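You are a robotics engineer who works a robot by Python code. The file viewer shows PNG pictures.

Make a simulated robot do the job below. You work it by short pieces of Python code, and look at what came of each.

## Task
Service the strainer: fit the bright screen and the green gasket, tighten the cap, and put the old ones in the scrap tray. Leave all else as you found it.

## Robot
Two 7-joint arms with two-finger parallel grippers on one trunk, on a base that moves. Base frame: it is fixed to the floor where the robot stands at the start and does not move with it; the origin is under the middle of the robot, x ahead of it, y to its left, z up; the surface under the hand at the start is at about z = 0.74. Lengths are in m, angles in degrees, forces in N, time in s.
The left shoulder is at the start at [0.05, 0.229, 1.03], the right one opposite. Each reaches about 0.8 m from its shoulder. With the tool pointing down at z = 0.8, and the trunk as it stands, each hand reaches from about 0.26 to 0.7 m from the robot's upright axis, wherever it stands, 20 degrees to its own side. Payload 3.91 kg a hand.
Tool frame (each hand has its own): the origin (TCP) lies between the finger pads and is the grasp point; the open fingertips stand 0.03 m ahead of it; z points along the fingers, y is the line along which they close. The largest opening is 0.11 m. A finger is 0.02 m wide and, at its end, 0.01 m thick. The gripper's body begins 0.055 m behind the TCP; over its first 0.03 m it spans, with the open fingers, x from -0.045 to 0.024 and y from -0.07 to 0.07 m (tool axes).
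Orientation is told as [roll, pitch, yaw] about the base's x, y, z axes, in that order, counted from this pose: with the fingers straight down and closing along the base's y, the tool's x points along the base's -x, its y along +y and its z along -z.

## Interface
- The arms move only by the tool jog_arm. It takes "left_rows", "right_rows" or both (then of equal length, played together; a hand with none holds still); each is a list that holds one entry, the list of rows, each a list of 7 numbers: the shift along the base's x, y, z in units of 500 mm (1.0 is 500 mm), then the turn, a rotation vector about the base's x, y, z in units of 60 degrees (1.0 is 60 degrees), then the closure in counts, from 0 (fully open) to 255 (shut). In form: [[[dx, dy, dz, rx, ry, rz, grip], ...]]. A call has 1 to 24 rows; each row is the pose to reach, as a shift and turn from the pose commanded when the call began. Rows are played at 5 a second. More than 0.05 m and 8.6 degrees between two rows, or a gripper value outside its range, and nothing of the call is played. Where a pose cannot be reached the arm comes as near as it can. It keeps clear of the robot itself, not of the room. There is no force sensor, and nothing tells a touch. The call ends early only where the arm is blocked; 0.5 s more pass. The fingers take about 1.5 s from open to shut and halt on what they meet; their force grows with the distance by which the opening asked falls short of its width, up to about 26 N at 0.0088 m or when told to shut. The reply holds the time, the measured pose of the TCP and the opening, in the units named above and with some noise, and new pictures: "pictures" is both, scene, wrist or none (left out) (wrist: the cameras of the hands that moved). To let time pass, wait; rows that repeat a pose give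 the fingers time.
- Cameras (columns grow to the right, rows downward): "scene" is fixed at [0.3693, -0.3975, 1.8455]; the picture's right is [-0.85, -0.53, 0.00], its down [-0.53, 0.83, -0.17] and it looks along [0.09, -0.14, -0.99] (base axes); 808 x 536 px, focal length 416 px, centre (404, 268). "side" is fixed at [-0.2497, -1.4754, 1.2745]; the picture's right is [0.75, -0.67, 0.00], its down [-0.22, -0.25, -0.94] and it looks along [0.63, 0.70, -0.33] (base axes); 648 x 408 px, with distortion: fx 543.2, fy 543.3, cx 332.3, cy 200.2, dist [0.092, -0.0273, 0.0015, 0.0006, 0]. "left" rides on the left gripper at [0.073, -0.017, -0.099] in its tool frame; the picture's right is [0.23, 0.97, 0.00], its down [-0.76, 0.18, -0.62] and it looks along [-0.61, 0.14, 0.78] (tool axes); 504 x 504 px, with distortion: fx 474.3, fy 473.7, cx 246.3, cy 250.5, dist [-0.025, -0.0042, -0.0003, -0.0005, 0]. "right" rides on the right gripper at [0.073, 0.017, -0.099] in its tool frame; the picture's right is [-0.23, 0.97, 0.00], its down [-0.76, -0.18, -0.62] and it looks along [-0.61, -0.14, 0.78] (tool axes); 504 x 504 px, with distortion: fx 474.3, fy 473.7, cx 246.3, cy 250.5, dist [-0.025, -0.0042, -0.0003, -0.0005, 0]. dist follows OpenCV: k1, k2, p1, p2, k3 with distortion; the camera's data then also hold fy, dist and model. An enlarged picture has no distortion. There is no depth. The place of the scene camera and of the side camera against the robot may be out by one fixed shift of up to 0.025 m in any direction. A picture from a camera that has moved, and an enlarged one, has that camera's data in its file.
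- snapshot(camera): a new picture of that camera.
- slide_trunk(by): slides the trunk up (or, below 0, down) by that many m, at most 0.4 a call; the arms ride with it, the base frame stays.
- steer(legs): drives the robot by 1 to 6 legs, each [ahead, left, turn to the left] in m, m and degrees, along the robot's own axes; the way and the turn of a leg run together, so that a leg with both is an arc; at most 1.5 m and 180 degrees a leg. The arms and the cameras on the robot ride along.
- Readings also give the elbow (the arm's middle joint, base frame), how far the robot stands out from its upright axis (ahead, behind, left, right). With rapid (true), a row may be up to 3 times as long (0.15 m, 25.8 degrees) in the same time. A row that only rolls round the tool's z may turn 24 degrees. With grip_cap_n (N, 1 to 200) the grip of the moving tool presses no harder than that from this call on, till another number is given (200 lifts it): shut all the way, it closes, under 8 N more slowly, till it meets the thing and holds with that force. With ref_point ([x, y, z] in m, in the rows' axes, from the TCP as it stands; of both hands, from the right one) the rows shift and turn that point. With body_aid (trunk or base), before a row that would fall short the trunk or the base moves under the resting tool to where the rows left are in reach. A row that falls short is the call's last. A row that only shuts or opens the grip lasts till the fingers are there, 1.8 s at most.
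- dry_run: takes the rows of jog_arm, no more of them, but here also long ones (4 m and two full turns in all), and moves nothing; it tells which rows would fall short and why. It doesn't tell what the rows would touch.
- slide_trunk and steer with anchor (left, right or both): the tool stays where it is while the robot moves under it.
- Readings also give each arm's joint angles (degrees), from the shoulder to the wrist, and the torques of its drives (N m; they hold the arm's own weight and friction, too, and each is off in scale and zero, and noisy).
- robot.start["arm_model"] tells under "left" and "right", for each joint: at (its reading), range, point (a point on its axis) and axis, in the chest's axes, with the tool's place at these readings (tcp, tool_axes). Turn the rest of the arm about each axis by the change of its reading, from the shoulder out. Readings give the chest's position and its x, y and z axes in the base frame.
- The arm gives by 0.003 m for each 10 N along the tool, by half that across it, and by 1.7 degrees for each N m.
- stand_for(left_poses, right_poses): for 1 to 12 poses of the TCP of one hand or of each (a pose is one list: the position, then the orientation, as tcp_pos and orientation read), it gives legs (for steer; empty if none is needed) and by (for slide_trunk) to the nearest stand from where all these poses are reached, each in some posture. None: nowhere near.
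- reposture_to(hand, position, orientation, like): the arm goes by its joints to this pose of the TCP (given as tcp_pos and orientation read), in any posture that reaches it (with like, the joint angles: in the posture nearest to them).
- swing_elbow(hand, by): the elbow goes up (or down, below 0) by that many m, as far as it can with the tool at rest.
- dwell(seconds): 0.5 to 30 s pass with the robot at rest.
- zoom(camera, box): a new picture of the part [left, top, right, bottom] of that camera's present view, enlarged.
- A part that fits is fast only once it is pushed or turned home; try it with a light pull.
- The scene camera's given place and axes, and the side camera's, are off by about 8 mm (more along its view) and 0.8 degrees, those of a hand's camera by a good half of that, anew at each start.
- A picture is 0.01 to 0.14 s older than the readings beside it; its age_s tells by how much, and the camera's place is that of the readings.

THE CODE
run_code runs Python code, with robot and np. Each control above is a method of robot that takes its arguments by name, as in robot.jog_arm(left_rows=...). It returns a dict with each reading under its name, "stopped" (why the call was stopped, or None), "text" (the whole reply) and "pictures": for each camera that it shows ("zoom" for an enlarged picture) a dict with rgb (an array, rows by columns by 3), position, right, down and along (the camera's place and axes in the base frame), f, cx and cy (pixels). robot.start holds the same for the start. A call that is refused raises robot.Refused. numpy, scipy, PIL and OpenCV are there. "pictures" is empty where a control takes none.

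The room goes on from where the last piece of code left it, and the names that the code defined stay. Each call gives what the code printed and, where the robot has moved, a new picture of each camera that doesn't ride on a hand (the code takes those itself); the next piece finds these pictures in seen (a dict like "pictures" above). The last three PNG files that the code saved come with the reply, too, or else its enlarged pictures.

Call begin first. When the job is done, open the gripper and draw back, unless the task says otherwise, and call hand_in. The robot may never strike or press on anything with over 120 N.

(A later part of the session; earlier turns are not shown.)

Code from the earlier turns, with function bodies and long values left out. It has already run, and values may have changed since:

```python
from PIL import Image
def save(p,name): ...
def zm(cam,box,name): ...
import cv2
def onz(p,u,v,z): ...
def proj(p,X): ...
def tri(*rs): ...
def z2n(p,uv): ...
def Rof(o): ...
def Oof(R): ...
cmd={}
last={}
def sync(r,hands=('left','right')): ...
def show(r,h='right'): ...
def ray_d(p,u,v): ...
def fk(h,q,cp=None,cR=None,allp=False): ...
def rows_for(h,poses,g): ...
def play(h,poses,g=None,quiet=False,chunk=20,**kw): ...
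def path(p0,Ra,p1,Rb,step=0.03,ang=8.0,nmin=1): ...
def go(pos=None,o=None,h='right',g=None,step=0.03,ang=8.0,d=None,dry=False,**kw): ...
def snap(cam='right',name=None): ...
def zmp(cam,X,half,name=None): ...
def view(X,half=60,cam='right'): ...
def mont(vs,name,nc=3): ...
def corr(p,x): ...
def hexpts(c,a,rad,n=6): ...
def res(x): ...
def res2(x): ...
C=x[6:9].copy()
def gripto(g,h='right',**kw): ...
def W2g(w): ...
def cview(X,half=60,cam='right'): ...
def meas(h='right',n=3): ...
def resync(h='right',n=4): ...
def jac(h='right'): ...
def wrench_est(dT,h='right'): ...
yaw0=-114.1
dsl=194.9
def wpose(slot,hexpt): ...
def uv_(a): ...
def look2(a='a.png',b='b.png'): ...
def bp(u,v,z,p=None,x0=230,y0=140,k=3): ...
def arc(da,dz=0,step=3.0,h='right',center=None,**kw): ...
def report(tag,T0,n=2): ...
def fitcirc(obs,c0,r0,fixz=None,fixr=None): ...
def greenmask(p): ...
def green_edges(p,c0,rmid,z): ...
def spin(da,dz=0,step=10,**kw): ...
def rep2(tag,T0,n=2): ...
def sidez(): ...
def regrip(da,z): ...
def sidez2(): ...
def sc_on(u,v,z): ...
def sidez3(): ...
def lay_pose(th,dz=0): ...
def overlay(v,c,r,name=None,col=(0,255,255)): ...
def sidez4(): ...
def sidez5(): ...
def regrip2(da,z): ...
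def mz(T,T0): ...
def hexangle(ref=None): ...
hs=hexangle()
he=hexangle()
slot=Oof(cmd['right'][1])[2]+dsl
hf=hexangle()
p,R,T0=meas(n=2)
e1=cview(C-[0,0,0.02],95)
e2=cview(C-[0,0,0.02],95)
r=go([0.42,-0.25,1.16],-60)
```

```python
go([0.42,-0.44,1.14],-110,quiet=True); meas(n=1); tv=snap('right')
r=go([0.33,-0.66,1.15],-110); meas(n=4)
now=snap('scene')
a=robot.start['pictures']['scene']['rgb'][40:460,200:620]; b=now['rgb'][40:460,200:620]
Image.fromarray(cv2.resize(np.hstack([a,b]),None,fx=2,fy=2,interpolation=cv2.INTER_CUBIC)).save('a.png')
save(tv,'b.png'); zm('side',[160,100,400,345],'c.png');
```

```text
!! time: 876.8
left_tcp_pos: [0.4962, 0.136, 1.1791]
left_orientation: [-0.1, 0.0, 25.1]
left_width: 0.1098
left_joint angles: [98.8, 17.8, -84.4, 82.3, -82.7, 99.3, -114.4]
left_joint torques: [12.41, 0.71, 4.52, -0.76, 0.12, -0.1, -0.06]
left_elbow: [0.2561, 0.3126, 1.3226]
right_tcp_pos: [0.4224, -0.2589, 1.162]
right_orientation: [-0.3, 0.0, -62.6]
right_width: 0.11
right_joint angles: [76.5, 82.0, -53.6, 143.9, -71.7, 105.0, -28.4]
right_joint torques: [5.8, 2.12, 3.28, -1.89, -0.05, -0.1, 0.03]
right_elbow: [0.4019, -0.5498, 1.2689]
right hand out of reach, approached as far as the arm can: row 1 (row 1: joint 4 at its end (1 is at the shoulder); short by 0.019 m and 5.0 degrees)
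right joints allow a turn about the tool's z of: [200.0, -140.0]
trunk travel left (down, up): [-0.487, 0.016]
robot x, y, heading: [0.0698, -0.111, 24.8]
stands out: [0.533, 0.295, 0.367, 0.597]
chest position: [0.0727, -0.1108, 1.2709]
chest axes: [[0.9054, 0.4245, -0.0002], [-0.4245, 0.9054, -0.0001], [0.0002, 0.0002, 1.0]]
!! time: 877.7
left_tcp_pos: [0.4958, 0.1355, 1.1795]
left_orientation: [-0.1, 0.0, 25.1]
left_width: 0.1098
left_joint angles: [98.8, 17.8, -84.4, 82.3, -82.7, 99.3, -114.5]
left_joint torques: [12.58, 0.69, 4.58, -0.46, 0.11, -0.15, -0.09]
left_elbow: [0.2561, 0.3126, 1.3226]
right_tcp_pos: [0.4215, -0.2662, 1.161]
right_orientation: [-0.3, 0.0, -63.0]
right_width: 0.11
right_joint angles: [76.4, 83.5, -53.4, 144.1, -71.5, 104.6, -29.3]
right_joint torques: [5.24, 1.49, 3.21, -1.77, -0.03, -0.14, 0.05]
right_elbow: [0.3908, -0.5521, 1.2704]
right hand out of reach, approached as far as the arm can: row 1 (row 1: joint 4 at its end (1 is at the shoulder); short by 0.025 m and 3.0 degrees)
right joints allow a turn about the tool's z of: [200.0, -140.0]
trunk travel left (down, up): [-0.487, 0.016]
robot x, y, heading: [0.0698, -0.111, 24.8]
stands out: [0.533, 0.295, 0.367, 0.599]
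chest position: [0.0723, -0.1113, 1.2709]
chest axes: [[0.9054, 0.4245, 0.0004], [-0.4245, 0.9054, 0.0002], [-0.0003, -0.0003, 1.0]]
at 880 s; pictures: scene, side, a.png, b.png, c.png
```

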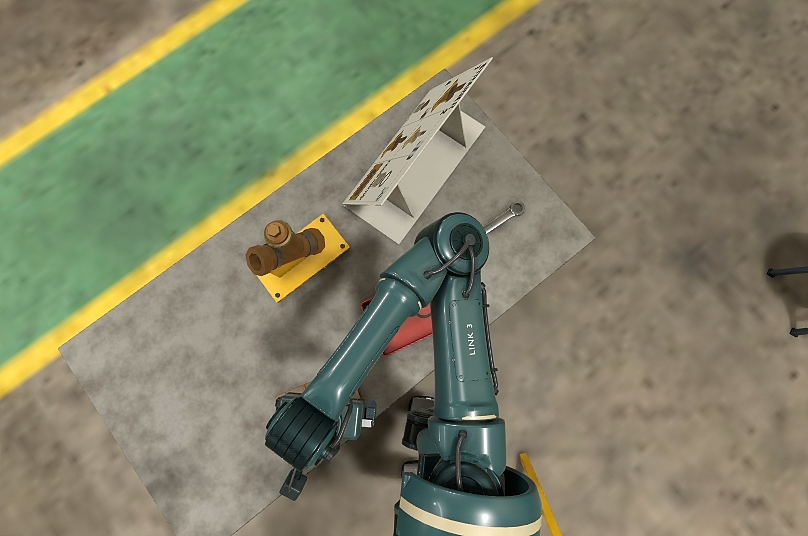

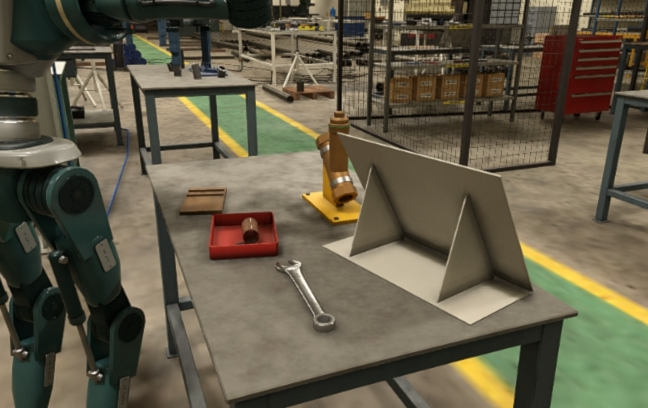

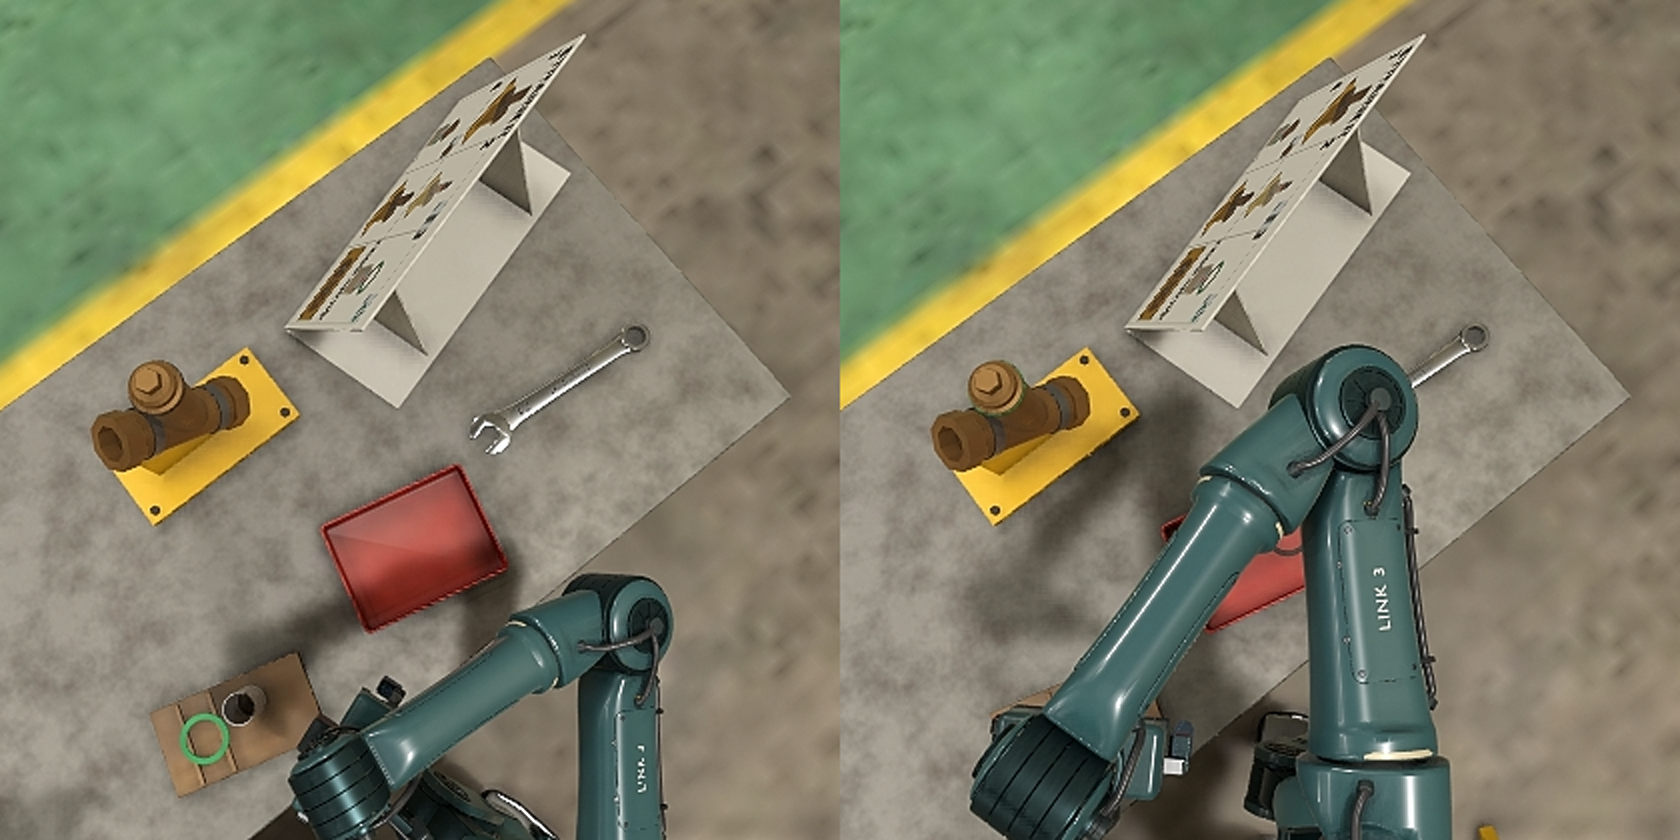

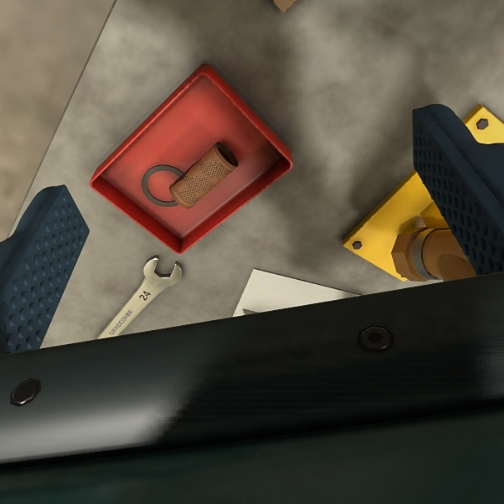

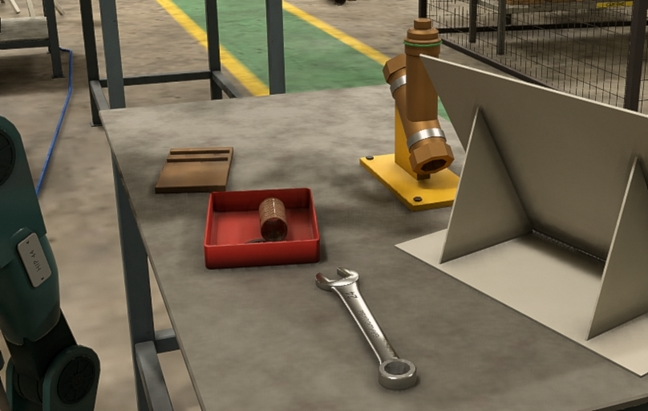

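Request:
hand_in()

```text
Handed in.
```

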